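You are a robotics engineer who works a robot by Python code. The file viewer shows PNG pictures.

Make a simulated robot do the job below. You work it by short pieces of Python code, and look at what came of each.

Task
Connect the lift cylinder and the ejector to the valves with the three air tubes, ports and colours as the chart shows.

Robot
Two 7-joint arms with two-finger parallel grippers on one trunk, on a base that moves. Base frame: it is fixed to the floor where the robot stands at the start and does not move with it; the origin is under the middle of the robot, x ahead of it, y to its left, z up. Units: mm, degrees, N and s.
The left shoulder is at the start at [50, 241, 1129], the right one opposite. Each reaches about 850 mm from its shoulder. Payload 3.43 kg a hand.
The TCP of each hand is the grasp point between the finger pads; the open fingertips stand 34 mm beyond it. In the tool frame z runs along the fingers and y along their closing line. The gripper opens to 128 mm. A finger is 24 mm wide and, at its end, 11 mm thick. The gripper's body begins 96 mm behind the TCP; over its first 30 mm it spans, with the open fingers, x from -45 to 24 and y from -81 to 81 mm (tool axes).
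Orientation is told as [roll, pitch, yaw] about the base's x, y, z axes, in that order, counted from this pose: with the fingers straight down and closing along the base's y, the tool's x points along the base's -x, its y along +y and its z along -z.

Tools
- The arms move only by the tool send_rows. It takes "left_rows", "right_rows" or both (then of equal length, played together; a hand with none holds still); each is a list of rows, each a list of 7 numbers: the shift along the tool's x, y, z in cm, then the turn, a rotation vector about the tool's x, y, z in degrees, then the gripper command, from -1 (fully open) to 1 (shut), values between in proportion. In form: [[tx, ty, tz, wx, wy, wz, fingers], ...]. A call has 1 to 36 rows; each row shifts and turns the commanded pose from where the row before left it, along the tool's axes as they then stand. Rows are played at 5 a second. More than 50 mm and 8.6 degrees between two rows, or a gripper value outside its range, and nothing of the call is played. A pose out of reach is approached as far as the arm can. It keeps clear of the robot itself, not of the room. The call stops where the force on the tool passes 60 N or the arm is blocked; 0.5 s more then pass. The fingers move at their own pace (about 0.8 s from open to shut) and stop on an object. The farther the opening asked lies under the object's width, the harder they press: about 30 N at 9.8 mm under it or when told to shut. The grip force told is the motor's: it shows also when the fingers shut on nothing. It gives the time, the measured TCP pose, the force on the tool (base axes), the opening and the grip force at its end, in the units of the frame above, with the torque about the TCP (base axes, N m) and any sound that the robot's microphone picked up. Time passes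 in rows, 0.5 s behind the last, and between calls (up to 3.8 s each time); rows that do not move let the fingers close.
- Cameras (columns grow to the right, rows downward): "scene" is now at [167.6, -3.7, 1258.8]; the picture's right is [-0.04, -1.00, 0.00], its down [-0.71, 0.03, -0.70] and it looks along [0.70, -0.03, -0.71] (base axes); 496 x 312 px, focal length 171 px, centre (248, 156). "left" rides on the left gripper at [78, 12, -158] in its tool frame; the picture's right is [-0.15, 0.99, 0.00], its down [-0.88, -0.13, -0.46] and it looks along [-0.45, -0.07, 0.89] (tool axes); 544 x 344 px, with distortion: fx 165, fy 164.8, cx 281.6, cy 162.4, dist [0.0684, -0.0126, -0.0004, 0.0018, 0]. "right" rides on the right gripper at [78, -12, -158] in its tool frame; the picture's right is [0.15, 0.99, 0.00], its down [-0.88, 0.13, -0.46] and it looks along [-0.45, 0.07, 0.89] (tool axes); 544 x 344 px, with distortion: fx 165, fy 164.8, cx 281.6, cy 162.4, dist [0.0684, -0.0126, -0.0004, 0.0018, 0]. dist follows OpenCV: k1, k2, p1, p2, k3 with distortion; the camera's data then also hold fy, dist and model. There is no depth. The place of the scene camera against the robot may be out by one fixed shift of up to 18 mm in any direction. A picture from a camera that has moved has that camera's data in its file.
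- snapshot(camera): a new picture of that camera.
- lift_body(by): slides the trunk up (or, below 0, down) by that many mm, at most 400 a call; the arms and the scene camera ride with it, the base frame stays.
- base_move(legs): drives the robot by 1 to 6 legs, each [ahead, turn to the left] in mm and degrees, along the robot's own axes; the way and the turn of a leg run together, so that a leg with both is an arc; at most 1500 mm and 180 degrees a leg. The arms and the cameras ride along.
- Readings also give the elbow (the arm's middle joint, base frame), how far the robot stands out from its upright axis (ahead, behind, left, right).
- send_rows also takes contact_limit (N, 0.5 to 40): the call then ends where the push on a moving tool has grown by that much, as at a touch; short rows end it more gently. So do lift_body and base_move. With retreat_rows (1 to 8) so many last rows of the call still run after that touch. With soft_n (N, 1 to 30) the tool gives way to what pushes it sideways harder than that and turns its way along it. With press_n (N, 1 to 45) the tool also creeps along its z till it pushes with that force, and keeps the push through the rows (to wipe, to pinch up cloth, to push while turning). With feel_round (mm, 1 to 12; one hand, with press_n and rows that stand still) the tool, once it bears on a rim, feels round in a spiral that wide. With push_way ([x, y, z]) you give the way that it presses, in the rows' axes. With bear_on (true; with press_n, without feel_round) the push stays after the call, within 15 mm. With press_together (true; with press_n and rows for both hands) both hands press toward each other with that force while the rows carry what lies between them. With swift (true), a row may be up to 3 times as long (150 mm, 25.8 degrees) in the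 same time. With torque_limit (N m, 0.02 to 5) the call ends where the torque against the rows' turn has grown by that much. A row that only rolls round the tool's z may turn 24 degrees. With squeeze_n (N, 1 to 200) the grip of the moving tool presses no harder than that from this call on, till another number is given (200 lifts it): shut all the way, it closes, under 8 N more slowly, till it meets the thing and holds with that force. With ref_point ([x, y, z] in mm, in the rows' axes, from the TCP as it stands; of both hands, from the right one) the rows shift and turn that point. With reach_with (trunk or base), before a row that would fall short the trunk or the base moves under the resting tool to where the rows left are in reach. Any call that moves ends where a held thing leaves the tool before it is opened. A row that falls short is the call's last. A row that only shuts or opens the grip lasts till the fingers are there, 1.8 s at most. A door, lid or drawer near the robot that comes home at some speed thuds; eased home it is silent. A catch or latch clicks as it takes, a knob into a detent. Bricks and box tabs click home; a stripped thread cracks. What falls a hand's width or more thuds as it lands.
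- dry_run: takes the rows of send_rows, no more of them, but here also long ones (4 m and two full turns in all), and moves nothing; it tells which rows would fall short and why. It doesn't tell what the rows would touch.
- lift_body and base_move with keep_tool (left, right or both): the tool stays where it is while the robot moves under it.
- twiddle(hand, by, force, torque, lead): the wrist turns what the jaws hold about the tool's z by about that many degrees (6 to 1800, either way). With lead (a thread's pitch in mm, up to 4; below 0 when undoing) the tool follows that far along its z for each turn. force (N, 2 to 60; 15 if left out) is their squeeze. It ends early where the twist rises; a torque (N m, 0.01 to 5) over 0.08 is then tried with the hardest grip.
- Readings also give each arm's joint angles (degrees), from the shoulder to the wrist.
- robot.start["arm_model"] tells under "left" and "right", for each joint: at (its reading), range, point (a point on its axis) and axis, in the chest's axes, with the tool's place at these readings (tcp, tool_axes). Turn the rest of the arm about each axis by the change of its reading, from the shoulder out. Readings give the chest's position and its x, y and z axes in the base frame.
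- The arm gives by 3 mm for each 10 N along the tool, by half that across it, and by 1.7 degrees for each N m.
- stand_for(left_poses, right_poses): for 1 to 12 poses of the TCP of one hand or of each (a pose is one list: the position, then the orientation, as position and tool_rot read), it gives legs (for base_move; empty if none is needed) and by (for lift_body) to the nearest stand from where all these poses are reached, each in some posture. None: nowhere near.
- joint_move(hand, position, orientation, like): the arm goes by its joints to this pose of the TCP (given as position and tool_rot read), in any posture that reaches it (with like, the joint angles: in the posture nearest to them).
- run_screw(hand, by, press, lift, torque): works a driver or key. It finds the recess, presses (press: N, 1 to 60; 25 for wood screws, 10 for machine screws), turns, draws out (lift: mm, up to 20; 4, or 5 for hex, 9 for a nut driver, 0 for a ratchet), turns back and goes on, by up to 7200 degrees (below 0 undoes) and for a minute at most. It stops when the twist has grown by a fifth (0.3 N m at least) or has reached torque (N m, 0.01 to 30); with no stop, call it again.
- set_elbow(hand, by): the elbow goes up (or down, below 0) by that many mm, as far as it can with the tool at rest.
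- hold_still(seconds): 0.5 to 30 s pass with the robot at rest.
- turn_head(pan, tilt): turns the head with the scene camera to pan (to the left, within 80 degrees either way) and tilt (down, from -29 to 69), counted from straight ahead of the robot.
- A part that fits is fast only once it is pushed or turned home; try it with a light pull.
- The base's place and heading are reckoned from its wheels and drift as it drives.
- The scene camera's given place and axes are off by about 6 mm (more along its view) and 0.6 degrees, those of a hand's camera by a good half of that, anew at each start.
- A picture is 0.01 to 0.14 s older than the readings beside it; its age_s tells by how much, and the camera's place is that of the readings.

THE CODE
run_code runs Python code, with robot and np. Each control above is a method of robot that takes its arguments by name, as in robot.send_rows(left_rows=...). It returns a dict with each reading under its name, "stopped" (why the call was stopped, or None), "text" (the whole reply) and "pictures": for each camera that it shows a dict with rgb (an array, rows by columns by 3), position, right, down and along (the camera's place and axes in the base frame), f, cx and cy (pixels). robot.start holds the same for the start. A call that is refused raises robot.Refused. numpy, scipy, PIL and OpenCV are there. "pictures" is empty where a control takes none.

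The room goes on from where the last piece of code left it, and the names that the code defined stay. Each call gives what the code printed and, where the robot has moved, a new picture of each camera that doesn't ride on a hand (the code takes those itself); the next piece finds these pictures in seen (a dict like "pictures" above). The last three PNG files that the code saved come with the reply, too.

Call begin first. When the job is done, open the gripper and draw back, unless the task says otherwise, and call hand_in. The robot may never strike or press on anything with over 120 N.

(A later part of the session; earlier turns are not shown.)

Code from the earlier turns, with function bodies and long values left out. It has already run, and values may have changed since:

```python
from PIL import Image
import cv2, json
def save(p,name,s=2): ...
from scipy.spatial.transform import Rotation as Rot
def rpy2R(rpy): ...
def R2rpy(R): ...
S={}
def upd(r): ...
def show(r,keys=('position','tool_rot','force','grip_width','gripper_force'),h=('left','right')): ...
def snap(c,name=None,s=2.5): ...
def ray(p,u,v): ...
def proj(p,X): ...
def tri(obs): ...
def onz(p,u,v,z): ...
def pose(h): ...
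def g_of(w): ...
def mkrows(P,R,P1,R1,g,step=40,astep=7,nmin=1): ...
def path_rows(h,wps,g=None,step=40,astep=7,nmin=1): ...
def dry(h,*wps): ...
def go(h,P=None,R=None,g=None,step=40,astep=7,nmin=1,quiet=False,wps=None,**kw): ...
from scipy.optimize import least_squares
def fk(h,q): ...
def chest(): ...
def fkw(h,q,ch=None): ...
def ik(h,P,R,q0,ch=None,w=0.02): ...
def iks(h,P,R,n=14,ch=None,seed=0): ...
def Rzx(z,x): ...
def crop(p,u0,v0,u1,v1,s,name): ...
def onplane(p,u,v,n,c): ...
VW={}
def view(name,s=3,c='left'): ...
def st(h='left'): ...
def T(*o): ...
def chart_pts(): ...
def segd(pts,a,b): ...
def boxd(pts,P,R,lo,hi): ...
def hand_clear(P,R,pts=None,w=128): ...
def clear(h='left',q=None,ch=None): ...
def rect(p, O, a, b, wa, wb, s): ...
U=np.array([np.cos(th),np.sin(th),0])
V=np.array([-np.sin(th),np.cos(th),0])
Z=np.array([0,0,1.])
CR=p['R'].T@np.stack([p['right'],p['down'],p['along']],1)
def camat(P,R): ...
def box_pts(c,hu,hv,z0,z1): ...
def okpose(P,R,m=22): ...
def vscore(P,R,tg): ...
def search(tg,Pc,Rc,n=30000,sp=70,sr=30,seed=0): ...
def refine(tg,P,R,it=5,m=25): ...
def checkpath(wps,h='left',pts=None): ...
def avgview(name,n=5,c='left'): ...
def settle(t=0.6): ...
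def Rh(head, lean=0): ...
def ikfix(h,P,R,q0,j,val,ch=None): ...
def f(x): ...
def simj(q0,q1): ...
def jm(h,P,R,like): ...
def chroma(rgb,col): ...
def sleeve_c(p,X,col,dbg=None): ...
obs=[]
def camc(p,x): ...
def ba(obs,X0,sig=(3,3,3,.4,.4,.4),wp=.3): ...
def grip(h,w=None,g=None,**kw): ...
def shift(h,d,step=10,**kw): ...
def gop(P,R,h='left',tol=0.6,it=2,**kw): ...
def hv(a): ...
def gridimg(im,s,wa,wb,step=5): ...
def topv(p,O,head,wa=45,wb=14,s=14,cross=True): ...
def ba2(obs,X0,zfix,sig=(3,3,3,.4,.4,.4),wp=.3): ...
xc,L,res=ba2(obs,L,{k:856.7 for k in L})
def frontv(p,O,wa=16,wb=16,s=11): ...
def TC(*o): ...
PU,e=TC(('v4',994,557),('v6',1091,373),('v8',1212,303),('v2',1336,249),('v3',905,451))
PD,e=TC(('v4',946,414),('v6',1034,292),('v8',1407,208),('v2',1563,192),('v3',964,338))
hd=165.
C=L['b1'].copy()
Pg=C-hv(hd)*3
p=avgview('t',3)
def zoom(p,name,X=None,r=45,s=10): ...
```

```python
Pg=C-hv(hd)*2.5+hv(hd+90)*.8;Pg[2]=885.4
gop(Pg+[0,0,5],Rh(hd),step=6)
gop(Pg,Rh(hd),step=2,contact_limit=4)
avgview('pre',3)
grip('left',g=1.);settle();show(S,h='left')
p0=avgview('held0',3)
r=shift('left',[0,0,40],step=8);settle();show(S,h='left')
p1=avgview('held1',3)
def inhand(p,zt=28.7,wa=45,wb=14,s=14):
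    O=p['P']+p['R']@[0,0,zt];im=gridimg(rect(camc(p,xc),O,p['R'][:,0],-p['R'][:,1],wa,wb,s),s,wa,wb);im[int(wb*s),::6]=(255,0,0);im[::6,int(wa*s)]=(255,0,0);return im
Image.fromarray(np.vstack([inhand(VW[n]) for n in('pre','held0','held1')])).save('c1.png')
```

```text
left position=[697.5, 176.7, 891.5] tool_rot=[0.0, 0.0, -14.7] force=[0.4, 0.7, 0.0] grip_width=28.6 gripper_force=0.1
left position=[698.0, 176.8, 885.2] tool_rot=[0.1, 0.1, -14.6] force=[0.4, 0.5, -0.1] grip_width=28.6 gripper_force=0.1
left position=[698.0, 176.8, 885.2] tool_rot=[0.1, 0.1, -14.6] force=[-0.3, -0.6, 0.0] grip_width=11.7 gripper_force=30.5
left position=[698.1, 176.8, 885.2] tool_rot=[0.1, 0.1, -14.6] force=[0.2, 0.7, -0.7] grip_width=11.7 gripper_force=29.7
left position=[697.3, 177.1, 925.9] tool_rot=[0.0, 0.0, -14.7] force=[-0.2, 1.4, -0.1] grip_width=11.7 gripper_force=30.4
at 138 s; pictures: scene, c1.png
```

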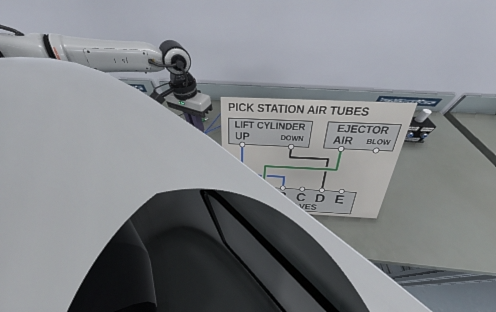

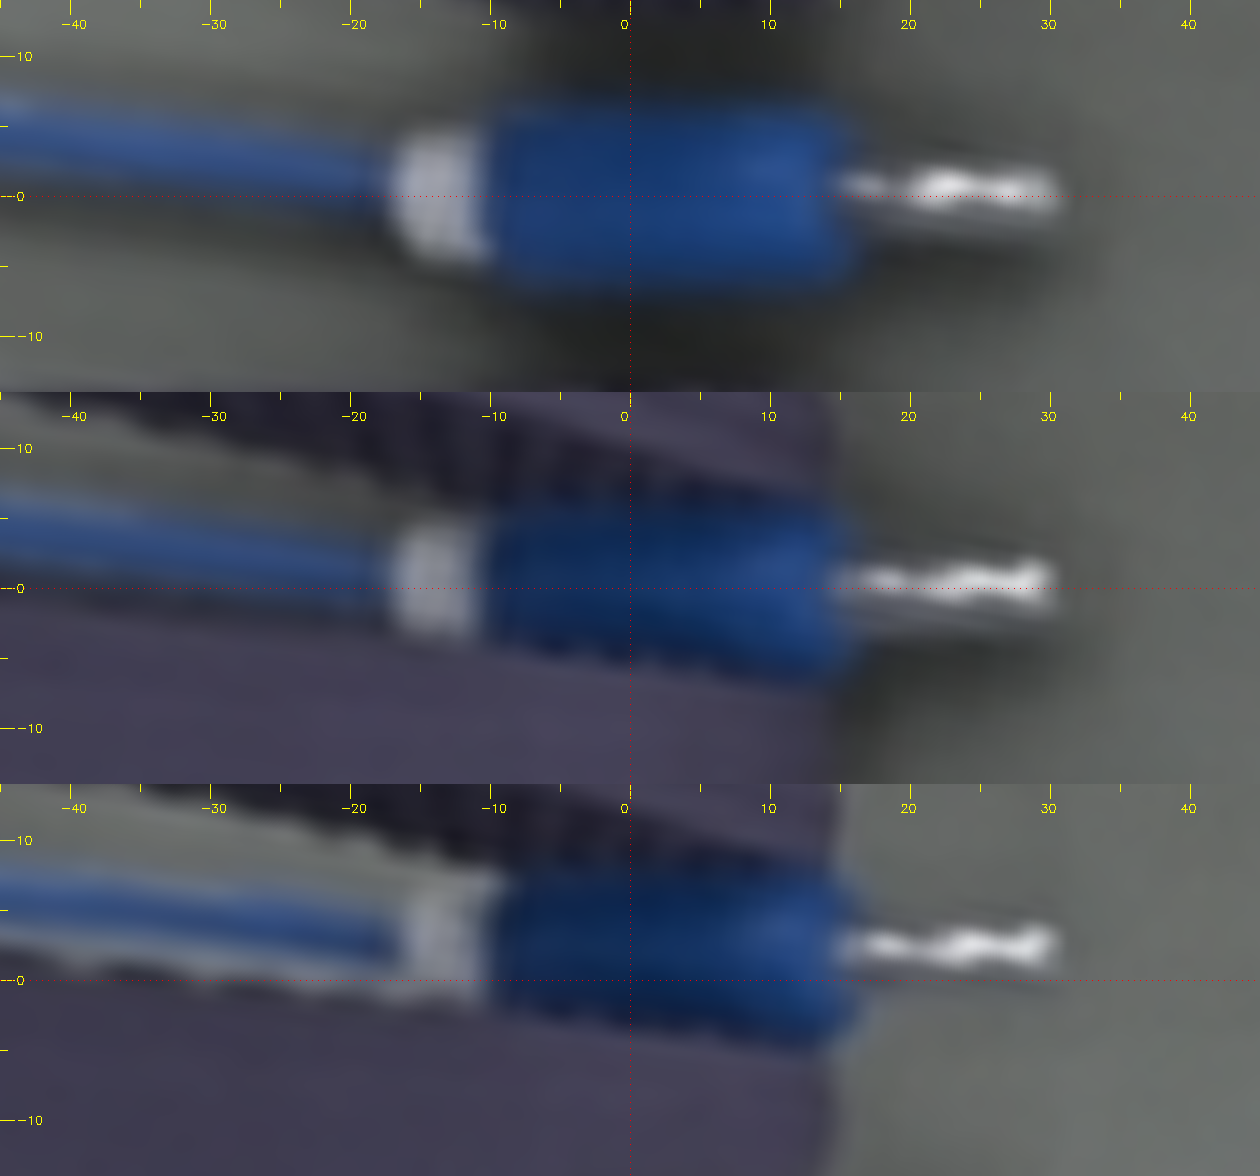

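```python
for n in ['v4','c0','c3','c7','t','pre','held0','held1']:
    p=VW[n];Rc=p['R'].T@np.stack([p['right'],p['down'],p['along']],1)
    print(n,p['R'].T@(p['position']-p['P']),np.degrees(Rot.from_matrix(CR.T@Rc).as_rotvec()).round(2).tolist())
a=np.hstack([VW[n]['rgb'][105:185,250:320] for n in('held0','held1')]);Image.fromarray(a).resize((1400,800),Image.BICUBIC).save('c1.png')
```

```text
v4 [  79.2   11.9 -158. ] [-0.16, -0.04, 0.1]
c0 [  77.1   11.4 -158.6] [-0.07, 0.27, 0.13]
c3 [  77.7   11.9 -157.8] [-0.05, 0.18, 0.01]
c7 [  76.8   12.7 -158.8] [-0.14, 0.07, 0.14]
t [  79.2   10.5 -157.5] [-0.14, 0.31, 0.11]
pre [  78.3   12.4 -158.7] [-0.16, 0.04, 0.22]
held0 [  78.4   12.4 -158.7] [-0.16, 0.04, 0.22]
held1 [  77.9   10.5 -158. ] [-0.02, -0.01, 0.23]
at 138 s; pictures: c1.png
```

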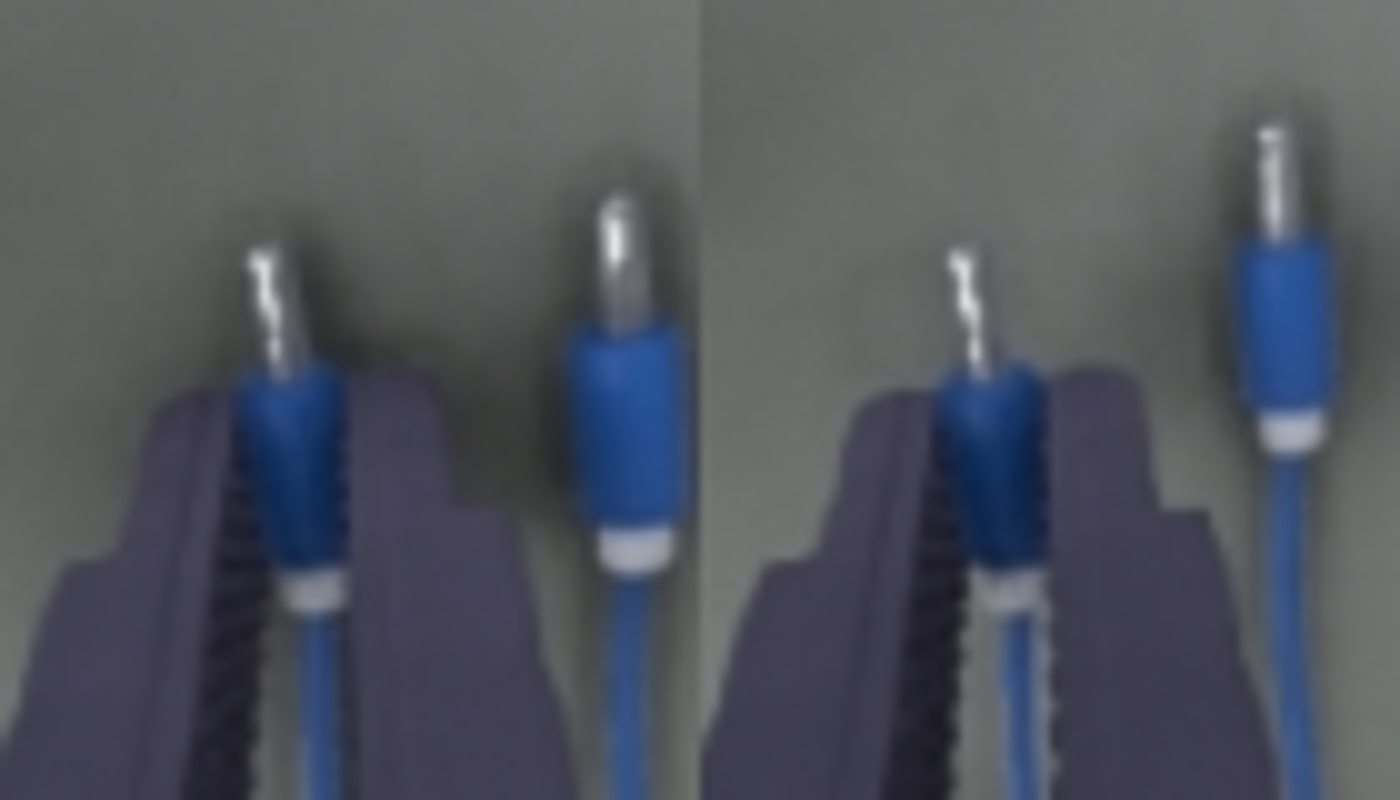

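```python
ns=[n for n in VW if n!='t']
CP=np.array([78.,12,-158]);CR=Rot.from_matrix([VW[n]['R'].T@np.stack([VW[n]['right'],VW[n]['down'],VW[n]['along']],1) for n in ns]).mean().as_matrix()
print(np.mean([VW[n]['R'].T@(VW[n]['position']-VW[n]['P']) for n in ns],0),CR.round(3).tolist())
def toolc(p):
    R=np.stack([p['right'],p['down'],p['along']],1)@CR.T;u,_,vt=np.linalg.svd(R);R=u@vt;return p['position']-R@CP,R
def inhand(p,zt=28.7,wa=45,wb=14,s=14,x0=0):
    P,R=toolc(p);O=P+R@[x0,0,zt];im=gridimg(rect(camc(p,xc),O,R[:,0],-R[:,1],wa,wb,s),s,wa,wb);im[int(wb*s),::6]=(255,0,0);im[::6,int(wa*s)]=(255,0,0);return im
for n in('pre','held1'):print(toolc(VW[n])[0],VW[n]['P'])
wp=[([750,170,975],Rh(175)),([775,150,975],Rh(270)),([770,110,975],Rh(4.5))]
checkpath(wp);dry('left',*wp)
checkpath(wp+[([755,-60,975],Rh(4.5)),([755,-60,930],Rh(4.5))])
```

```text
[  77.8   11.7 -158.4] [[-0.147, -0.88, -0.451], [0.989, -0.13, -0.068], [0.001, -0.456, 0.89]]
[697.9 177.  886. ] [698.  176.8 885.2]
[696.6 175.3 925.8] [697.3 177.1 925.9]
{'fing': 101, 'body': 67, 'cam': 59, 'wrist': 105, 'fore': 114, 'upper': 201, 'dev_fing': 51, 'dev_body': 148, 'dev_cam': 190, 'dev_wrist': 196, 'elbowz': 1215, 'ikok': 0} [ 83.7  80.7 -84.7  95.6 -91.1  89.2  54.5]
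every row is in reach
{'fing': 73, 'body': 58, 'cam': 59, 'wrist': 65, 'fore': 33, 'upper': 104, 'dev_fing': 11, 'dev_body': 96, 'dev_cam': 140, 'dev_wrist': 117, 'elbowz': 1192, 'ikok': 0} [ 80.8  55.6 -86.8  88.8 -95.1  85.5  72.8]
at 138 s; pictures: scene
```

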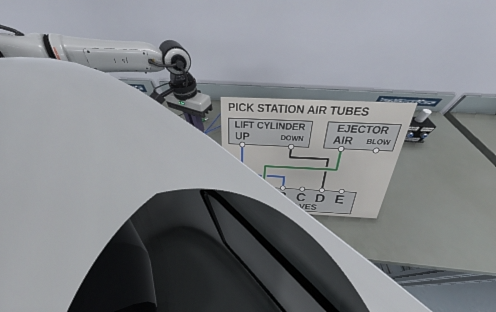

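```python
r=go('left',wps=wp,step=20,astep=6);st()
upd(robot.set_elbow(hand='left',by=50));st();print(clear())
p=view('t')
```

```text
left position=[771.7, 108.2, 974.7] tool_rot=[0.1, 0.3, -175.6] force=[0.3, 0.1, 1.2] grip_width=11.7 gripper_force=29.9
q [79.7, 80.6, -81.1, 95.6, -91.9, 88.8, 54.5] elbow [562.9, 325.7, 1218.2] chest z 1226.2
q [125.7, 77.4, -135.0, 95.4, -83.6, 79.4, 54.0] elbow [564.0, 321.1, 1264.5] chest z 1227.9
{'fing': 119, 'body': 102, 'cam': 179, 'wrist': 105, 'fore': 118, 'upper': 209}
at 148 s; pictures: scene, t.png
```

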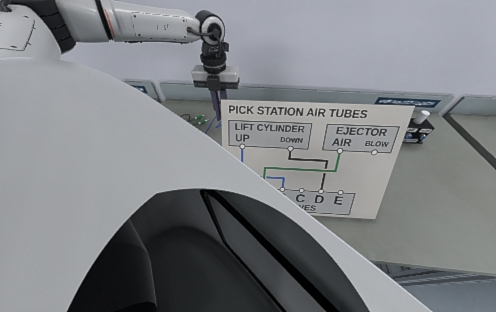

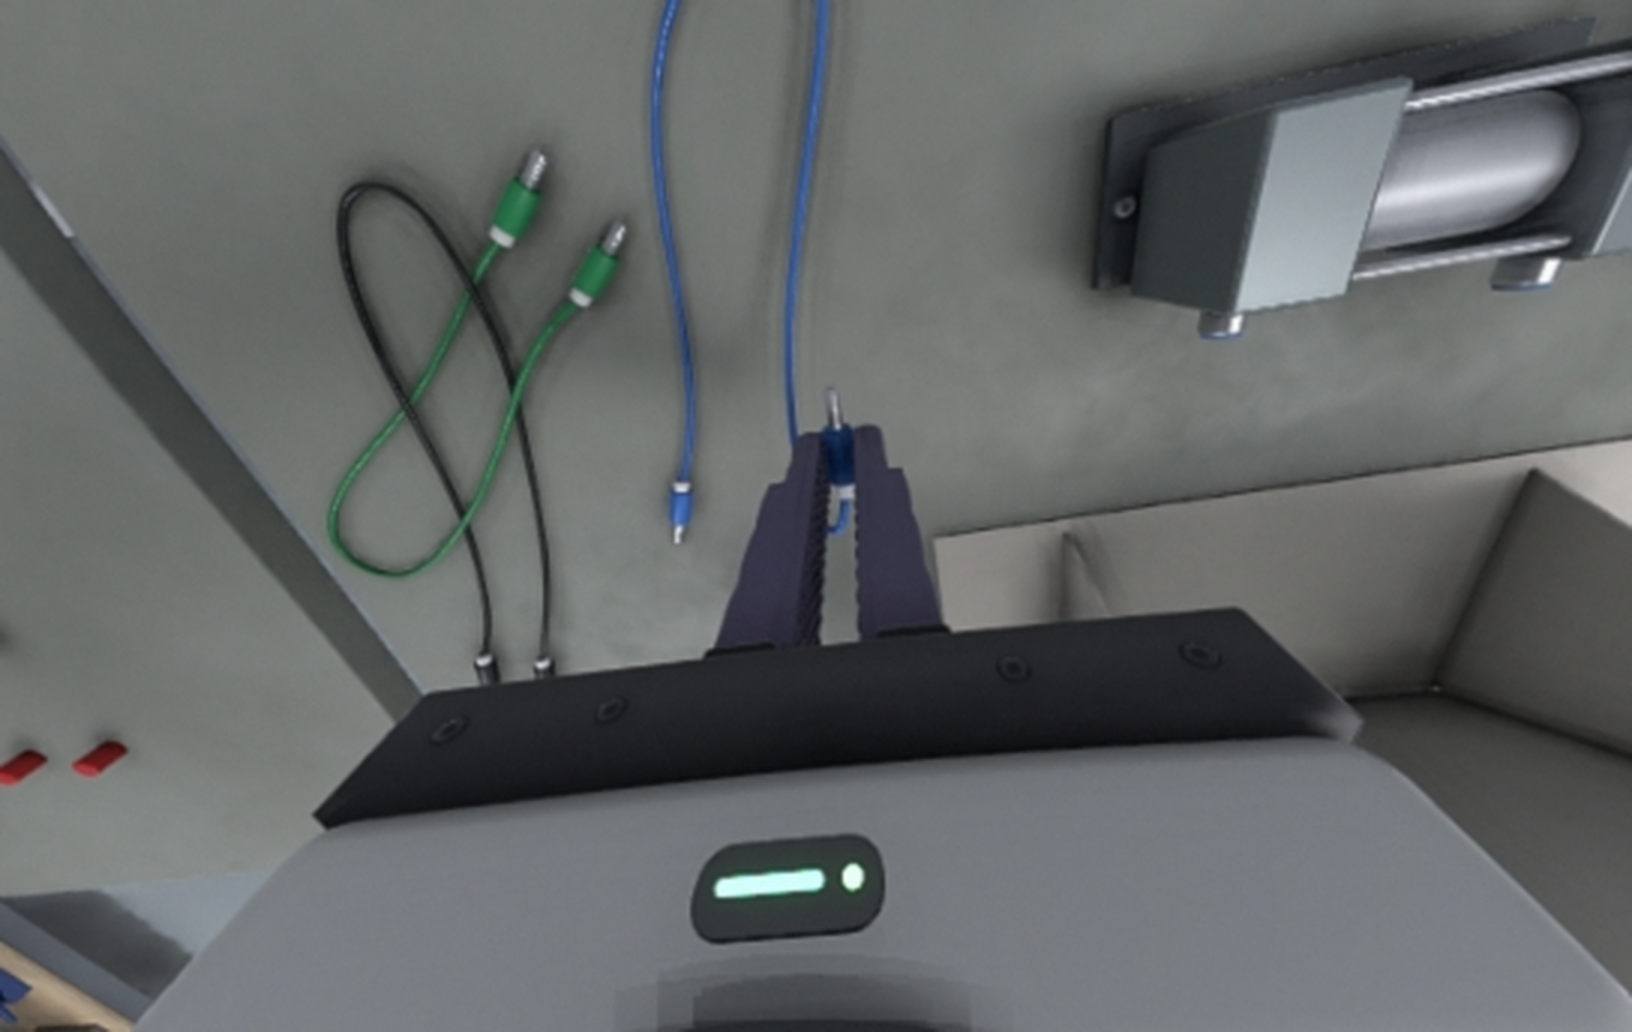

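```python
R4=Rh(4.5)
def safe_go(P,R,n=3,minc=25,step=15,**kw):
    P0,_=pose('left');P=np.array(P,float)
    for a in np.linspace(0,1,n+1)[1:]:
        r=go('left',P0+(P-P0)*a,R,step=step,quiet=True,**kw);c=clear();print(S['left_position'],S['left_force'],c,'elb',S['left_elbow'])
        if r['stopped'] or min(c.values())<minc: print('halt');return False
    return True
safe_go([715,130,940],R4,1) and safe_go([742,40,940],R4,2) and safe_go([748,-62,940],R4,3)
st();settle();p=avgview('u1',3);save(p,'t.png',3)
```

```text
[713.0, 131.6, 940.8] [-0.4, 0.3, -0.4] {'fing': 90, 'body': 50, 'cam': 127, 'wrist': 67, 'fore': 74, 'upper': 226} elb [523.7, 362.5, 1224.3]
[727.5, 87.5, 940.3] [0.9, -0.6, -0.4] {'fing': 67, 'body': 53, 'cam': 137, 'wrist': 58, 'fore': 65, 'upper': 205} elb [562.8, 327.5, 1247.1]
[742.5, 36.9, 938.3] [-0.7, 1.0, 0.5] {'fing': 70, 'body': 54, 'cam': 137, 'wrist': 62, 'fore': 60, 'upper': 183} elb [590.1, 284.9, 1254.1]
[745.2, 5.2, 937.3] [0.0, -0.1, -0.3] {'fing': 69, 'body': 54, 'cam': 135, 'wrist': 60, 'fore': 56, 'upper': 166} elb [605.7, 260.1, 1255.3]
[745.5, -28.2, 940.6] [-0.1, -0.7, 0.0] {'fing': 68, 'body': 52, 'cam': 134, 'wrist': 55, 'fore': 57, 'upper': 149} elb [621.4, 229.1, 1258.2]
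[748.1, -62.0, 939.4] [0.9, -0.1, -0.8] {'fing': 67, 'body': 52, 'cam': 135, 'wrist': 57, 'fore': 57, 'upper': 129} elb [626.4, 197.8, 1259.1]
q [102.5, 53.2, -117.0, 90.5, -82.4, 73.3, 73.8] elbow [626.4, 197.8, 1259.1] chest z 1227.0
at 155 s; pictures: scene, t.png
```

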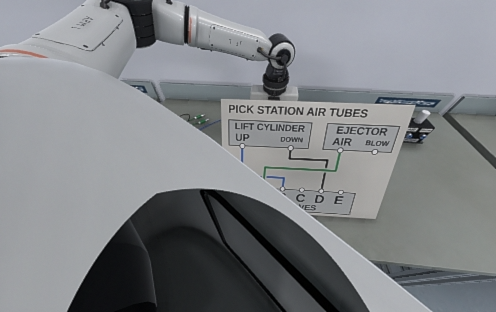

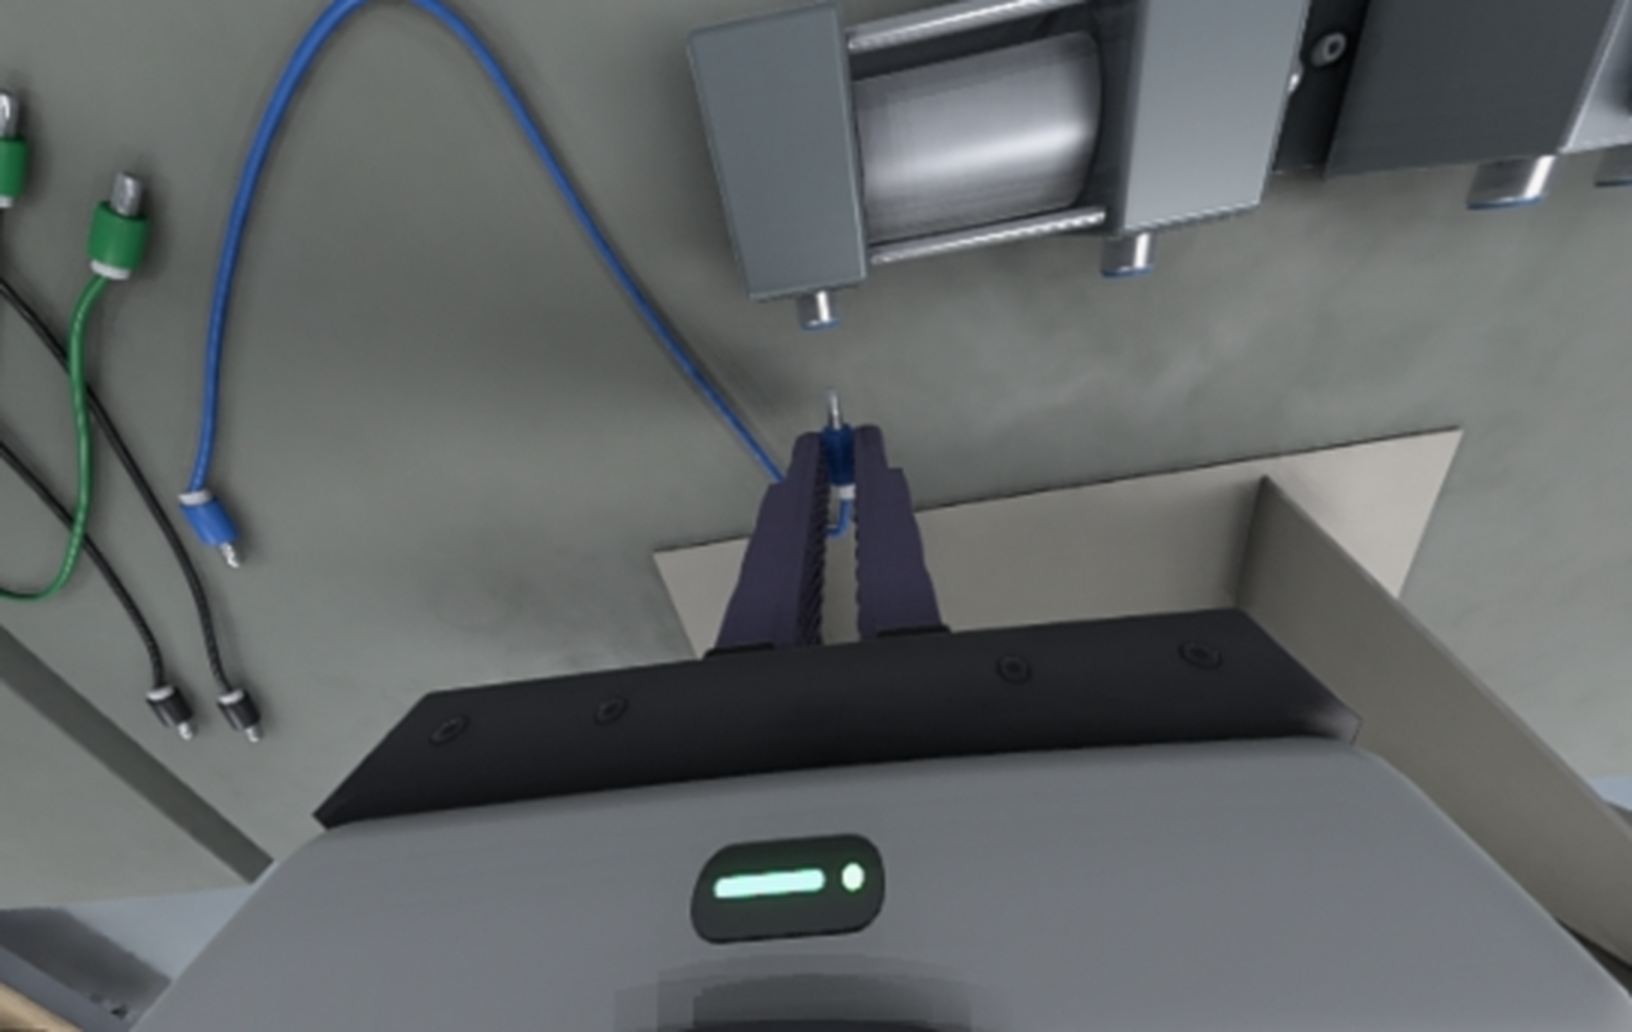

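```python
PU[2]=PD[2]=900.6
Image.fromarray(np.vstack([topv(VW['u1'],PU,4.5,wa=40,s=16),topv(VW['u1'],PD,4.5,wa=40,s=16),inhand(VW['u1'],wa=40,s=16,x0=30)])).save('c1.png')
print(toolc(VW['u1'])[0],R2rpy(toolc(VW['u1'])[1]))
```

```text
[746.1 -62.  941.5] [  -0.1   -0.  -175.7]
at 155 s; pictures: c1.png
```

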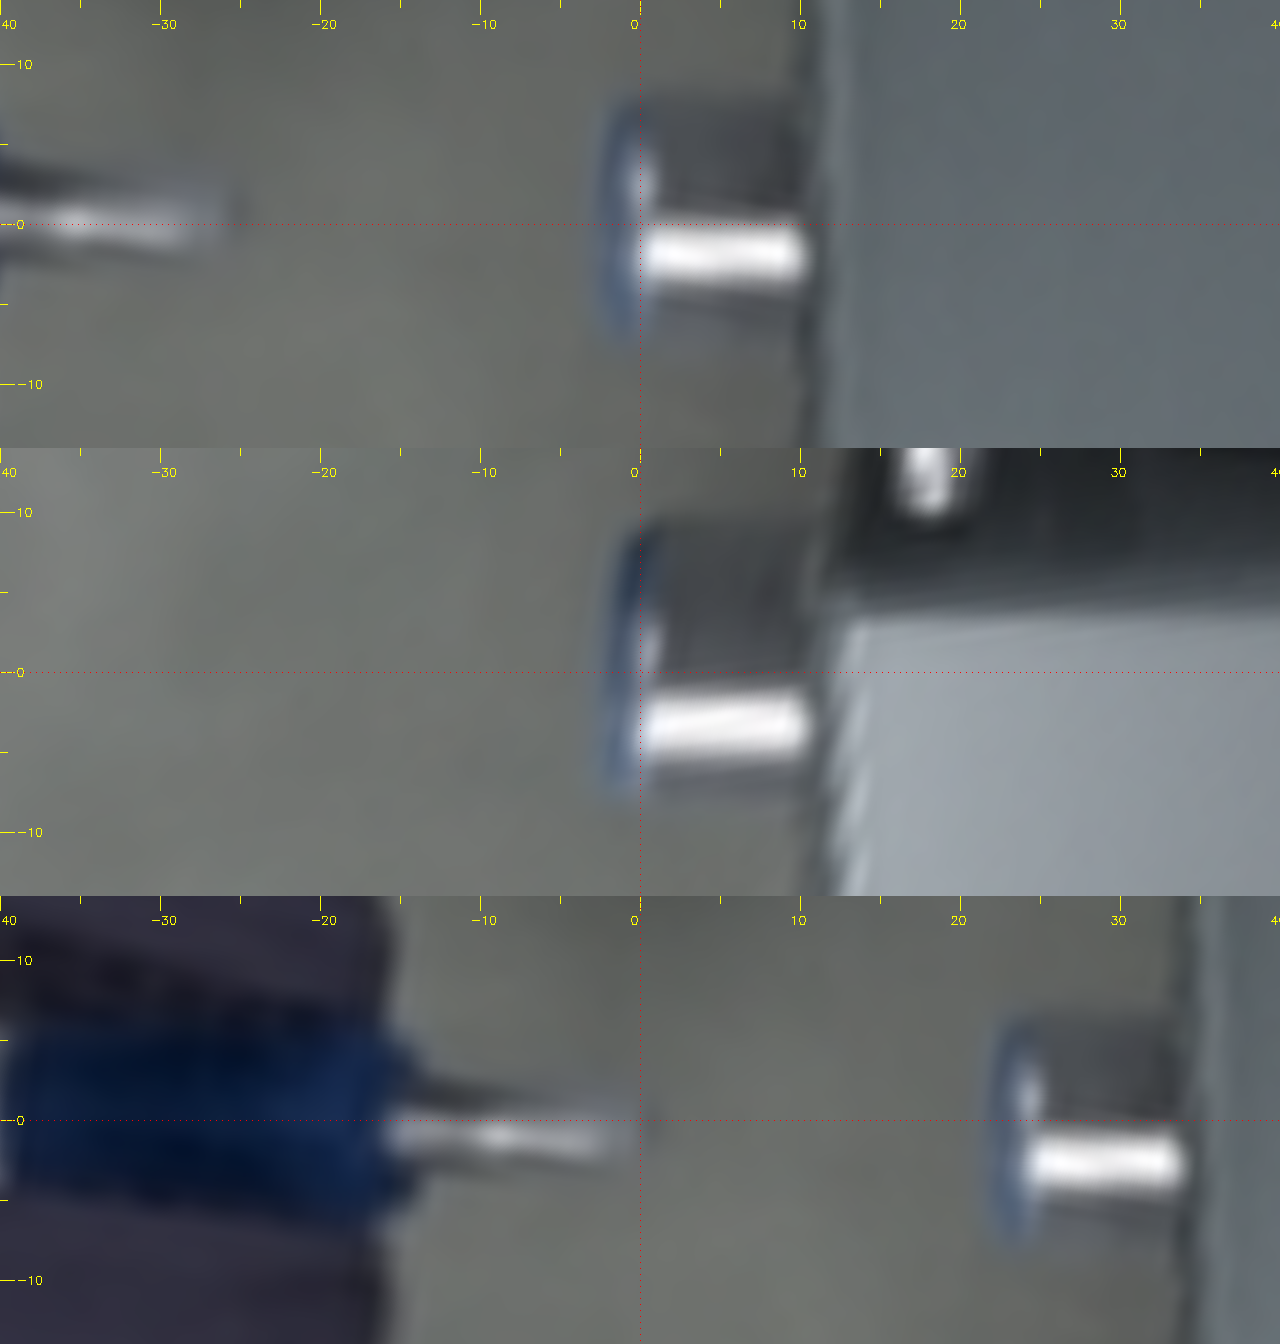

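```python
MU=PU+U*-2.3+V*.3;MD=PD+U*-2.2+V*.7
def pre(M,gap,tip=(30.5,-.5,28.7)): return M-U*(tip[0]+gap)-V*tip[1]+Z*tip[2]
gop(pre(MU,4),R4,step=5,contact_limit=5);print(clear())
p=avgview('u2',3);print(toolc(p)[0]-pre(MU,4),p['P']-pre(MU,4))
Image.fromarray(np.vstack([topv(p,MU,4.5,wa=30,s=20),inhand(p,wa=30,s=20,x0=30)])).save('c1.png')
```

```text
left position=[762.3, -61.0, 929.2] tool_rot=[-0.1, -0.5, -175.6] force=[-0.3, -0.8, -0.5] grip_width=11.7 gripper_force=30.5
{'fing': 80, 'body': 66, 'cam': 149, 'wrist': 74, 'fore': 57, 'upper': 122}
[-0.9 -0.3  0.1] [ 0.6 -0.9 -0.1]
at 160 s; pictures: scene, c1.png
```

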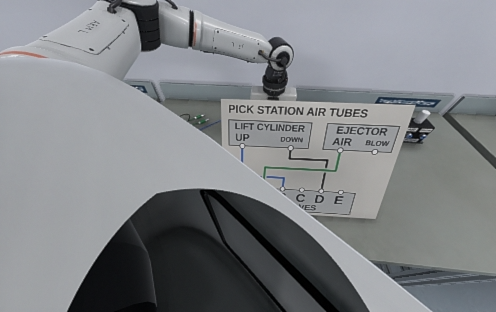

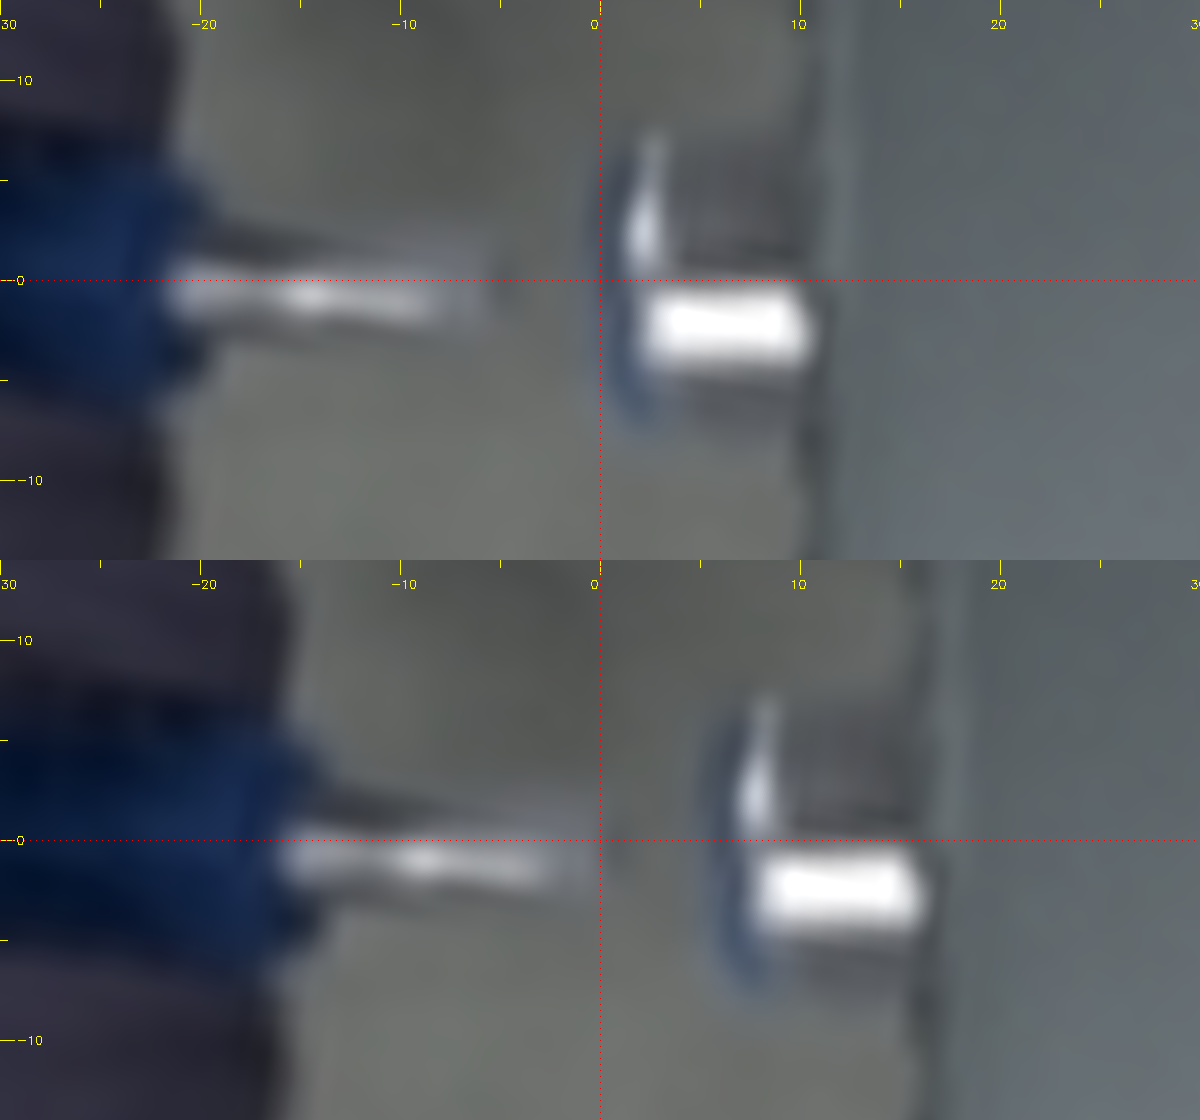

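```python
def rep(M,tip=(30.5,-.5,28.7),tag=''):
    r=settle(.6);p=view('t',0);Pc=toolc(p)[0];Pr=p['P'];d=(Pc+Pr)/2-pre(M,0,tip);F=np.array(r['left_force'])
    print(tag,'depth %.1f v %.1f z %.1f'%(d@U,d@V,d[2]),'F(u,v,z) %.1f %.1f %.1f'%(F@U,F@V,F[2]),'T',r['left_ft_torque'],'w',r['left_grip_width'])
    return d@U,F
def snd(r):
    for l in r['text'].split('\n'):
        if any(k in l.lower() for k in('sound','click','hear','thud','micro')):print('>>',l)
rep(MU)
r=shift('left',U*12,step=.7,contact_limit=5);print(r['stopped']);snd(r);rep(MU)
p=avgview('t',3);Image.fromarray(np.vstack([topv(p,MU,4.5,wa=30,s=20),inhand(p,wa=30,s=20,x0=30)])).save('c1.png')
```

```text
depth -4.1 v -0.5 z -0.0 F(u,v,z) -0.4 -0.8 -0.4 T [0.0, 0.01, 0.02] w 11.7
None
 depth 7.6 v -0.8 z 0.6 F(u,v,z) -3.5 -0.7 0.3 T [-0.01, 0.06, -0.02] w 11.7
at 165 s; pictures: scene, c1.png
```

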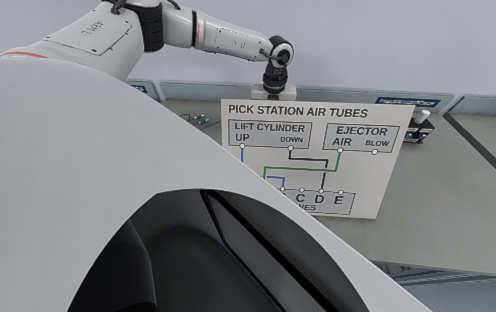

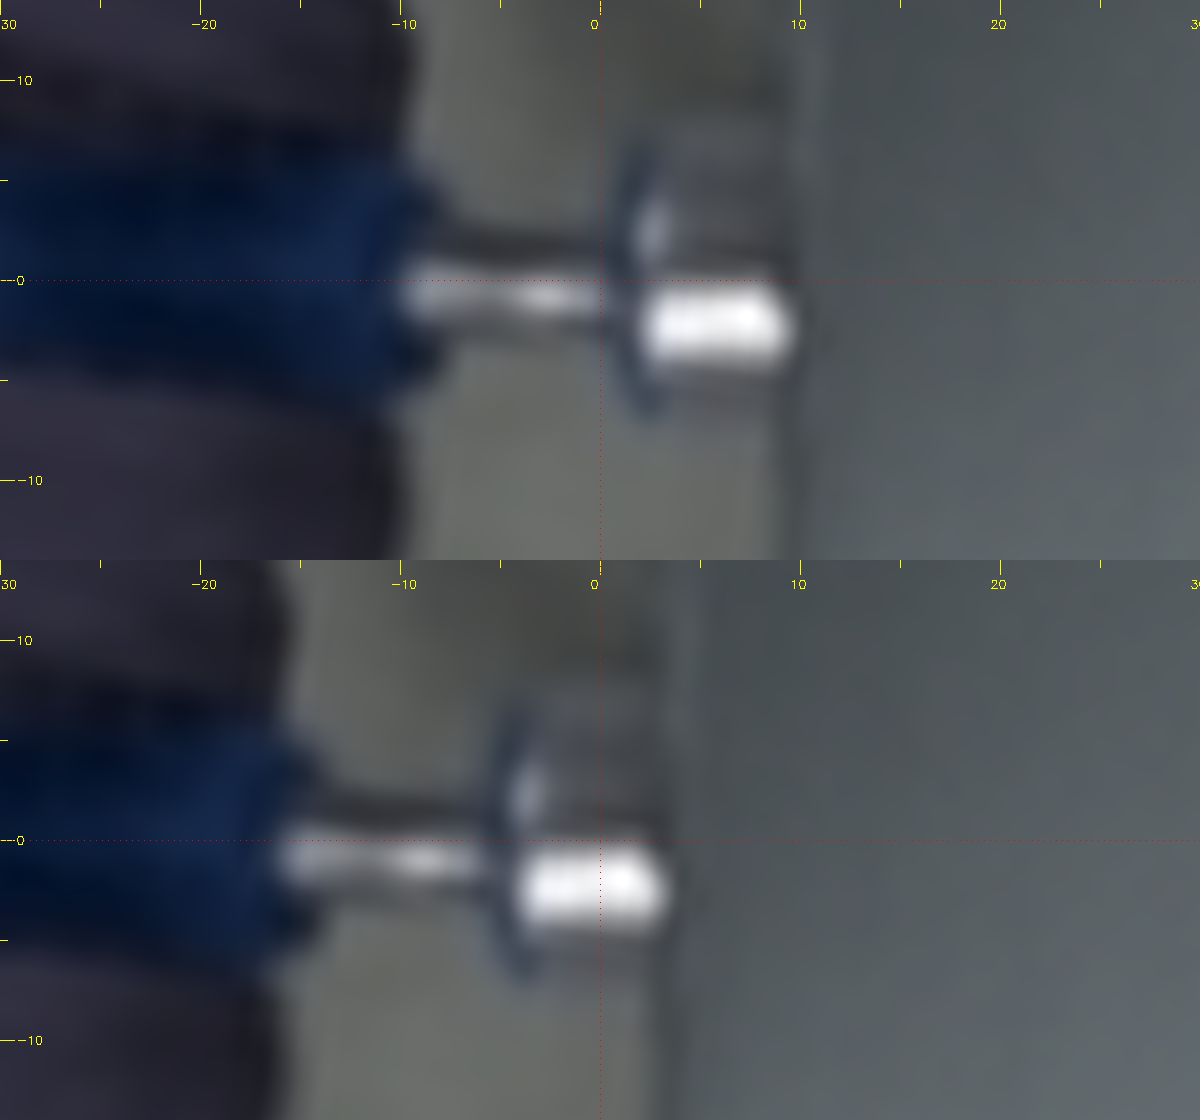

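```python
def push(M,tip=(30.5,-.5,28.7),fmax=22,dmax=19,ds=1.2,n=14):
    for i in range(n):
        r=shift('left',U*ds,step=.6);snd(r)
        if r['stopped']:print(r['stopped'])
        d,F=rep(M,tip)
        if -F@U>fmax or d>dmax or r['stopped']:break
push(MU,fmax=18)
p=avgview('t',3);Image.fromarray(np.vstack([topv(p,MU,4.5,wa=30,s=20),inhand(p,wa=30,s=20,x0=10)])).save('c1.png')
```

```text
depth 8.0 v -1.5 z 0.3 F(u,v,z) -3.9 -0.6 -0.4 T [-0.02, 0.07, -0.02] w 11.7
 depth 10.1 v -1.5 z 0.6 F(u,v,z) -3.8 0.3 0.3 T [0.0, 0.09, 0.03] w 11.7
 depth 10.4 v -1.3 z 0.6 F(u,v,z) -4.0 -0.2 -0.2 T [-0.02, 0.09, -0.01] w 11.7
 depth 12.2 v -0.6 z -0.7 F(u,v,z) -3.3 -0.4 0.1 T [0.0, 0.1, 0.01] w 11.7
 depth 12.3 v -0.8 z -0.6 F(u,v,z) -4.2 1.1 0.1 T [0.02, 0.11, 0.05] w 11.7
 depth 12.7 v -1.6 z 0.1 F(u,v,z) -4.9 1.5 0.9 T [0.04, 0.13, 0.06] w 11.7
 depth 13.5 v -1.5 z 0.4 F(u,v,z) -7.5 1.6 2.2 T [0.05, 0.17, 0.04] w 11.7
 depth 14.4 v -1.1 z 0.7 F(u,v,z) -9.1 1.4 3.4 T [0.04, 0.17, 0.06] w 11.7
 depth 14.8 v -0.8 z 0.0 F(u,v,z) -11.2 2.4 2.8 T [-0.01, 0.26, 0.05] w 11.7
 depth 15.4 v -0.9 z 0.1 F(u,v,z) -12.2 1.4 2.3 T [0.02, 0.29, 0.05] w 11.7
 depth 15.6 v -0.9 z 0.1 F(u,v,z) -12.7 2.7 2.4 T [0.04, 0.31, 0.04] w 11.7
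>> heard: snap
 depth 18.6 v -1.3 z -0.0 F(u,v,z) -10.1 1.7 3.0 T [0.07, 0.18, 0.05] w 11.7
 depth 19.6 v -1.5 z -0.2 F(u,v,z) -10.7 1.3 2.9 T [0.02, 0.22, 0.05] w 11.7
at 181 s; pictures: scene, c1.png
```

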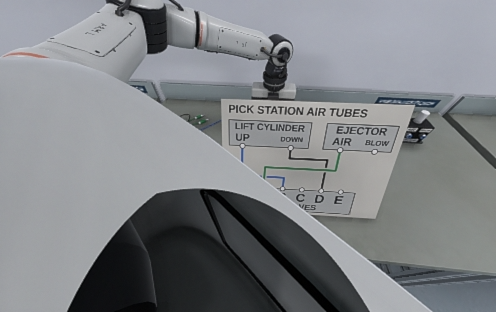

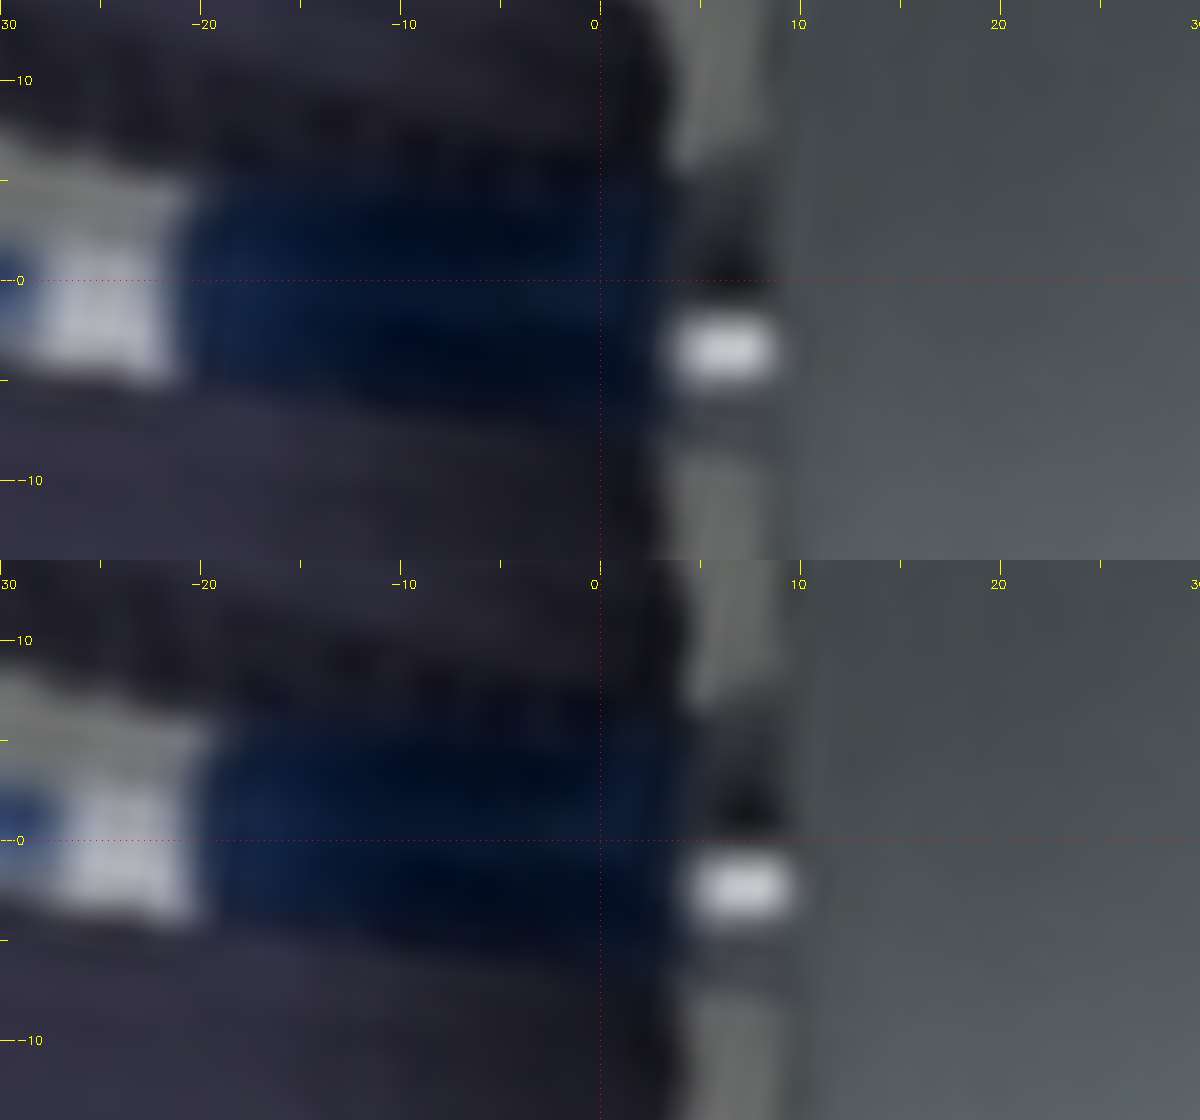

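```python
push(MU,fmax=15,dmax=22,n=3)
def pull(M,tip=(30.5,-.5,28.7),f=6,ds=1.5,n=14):
    for i in range(n):
        r=shift('left',-U*ds,step=.75);snd(r);d,F=rep(M,tip,'pull')
        if F@U>f or d<12:break
    return d,F
d,F=pull(MU)
```

```text
depth 19.8 v -1.6 z -0.1 F(u,v,z) -11.6 1.9 3.6 T [0.04, 0.23, 0.07] w 11.7
 depth 19.6 v -1.5 z 0.4 F(u,v,z) -15.5 1.9 4.1 T [0.05, 0.32, 0.03] w 11.7
pull depth 19.2 v -1.7 z 0.5 F(u,v,z) -13.9 3.1 3.1 T [0.04, 0.27, 0.09] w 11.7
pull depth 18.9 v -1.6 z 0.1 F(u,v,z) -9.0 1.6 0.6 T [0.03, 0.2, 0.02] w 11.7
pull depth 19.0 v -2.3 z -0.3 F(u,v,z) -6.8 0.6 1.6 T [-0.01, 0.14, 0.01] w 11.7
pull depth 18.8 v -1.2 z 0.2 F(u,v,z) -3.5 0.4 0.4 T [0.02, 0.1, 0.03] w 11.7
pull depth 19.1 v -1.4 z 0.2 F(u,v,z) -2.9 -0.9 -0.7 T [-0.01, 0.07, 0.01] w 11.7
pull depth 19.0 v -1.3 z -0.2 F(u,v,z) 3.0 -0.0 -0.3 T [0.02, -0.06, 0.02] w 11.7
pull depth 19.1 v -1.2 z -0.7 F(u,v,z) 4.1 -1.1 -0.2 T [-0.06, -0.11, 0.02] w 11.7
pull depth 18.4 v -1.6 z -0.1 F(u,v,z) 4.8 0.3 0.5 T [0.05, -0.15, -0.01] w 11.7
pull depth 19.3 v -1.0 z -0.5 F(u,v,z) 8.6 -1.0 -0.7 T [-0.03, -0.26, -0.04] w 11.7
at 194 s; pictures: scene
```

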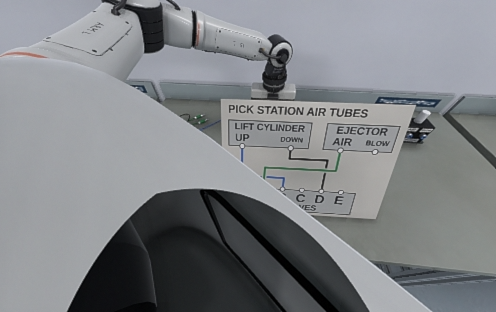

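```python
def release(M,tip=(30.5,-.5,28.7),w=22):
    d,F=rep(M,tip)
    shift('left',U*float(np.clip((F@U)*.5+.5,0,6)),step=1);rep(M,tip,'eased')
    grip('left',w=w);settle()
    r=shift('left',-U*3,step=1.5,contact_limit=6);print(r['stopped'])
    r=shift('left',Z*45,step=5,contact_limit=6);print(r['stopped']);settle();show(S,h='left')
release(MU)
grip('left',w=60)
p=avgview('u3',3);save(p,'t.png',3);Image.fromarray(topv(p,MU,4.5,wa=45,s=14)).save('c1.png')
```

```text
depth 19.3 v -1.0 z -0.5 F(u,v,z) 9.1 -0.9 -1.1 T [-0.01, -0.19, -0.01] w 11.7
eased depth 19.7 v -1.0 z -0.6 F(u,v,z) 0.5 -0.1 2.0 T [0.02, -0.09, 0.02] w 11.7
left position=[787.2, -59.2, 927.7] tool_rot=[0.3, -0.2, -175.7] force=[0.2, 1.0, 0.9] grip_width=21.5 gripper_force=0.1
None
None
left position=[782.2, -60.1, 973.3] tool_rot=[0.3, -0.2, -175.7] force=[-0.5, -0.6, -0.5] grip_width=21.5 gripper_force=0.1
left position=[782.2, -60.1, 973.3] tool_rot=[0.3, -0.2, -175.7] force=[0.3, 0.1, 0.0] grip_width=59.8 gripper_force=0.0
at 203 s; pictures: scene, t.png, c1.png
```

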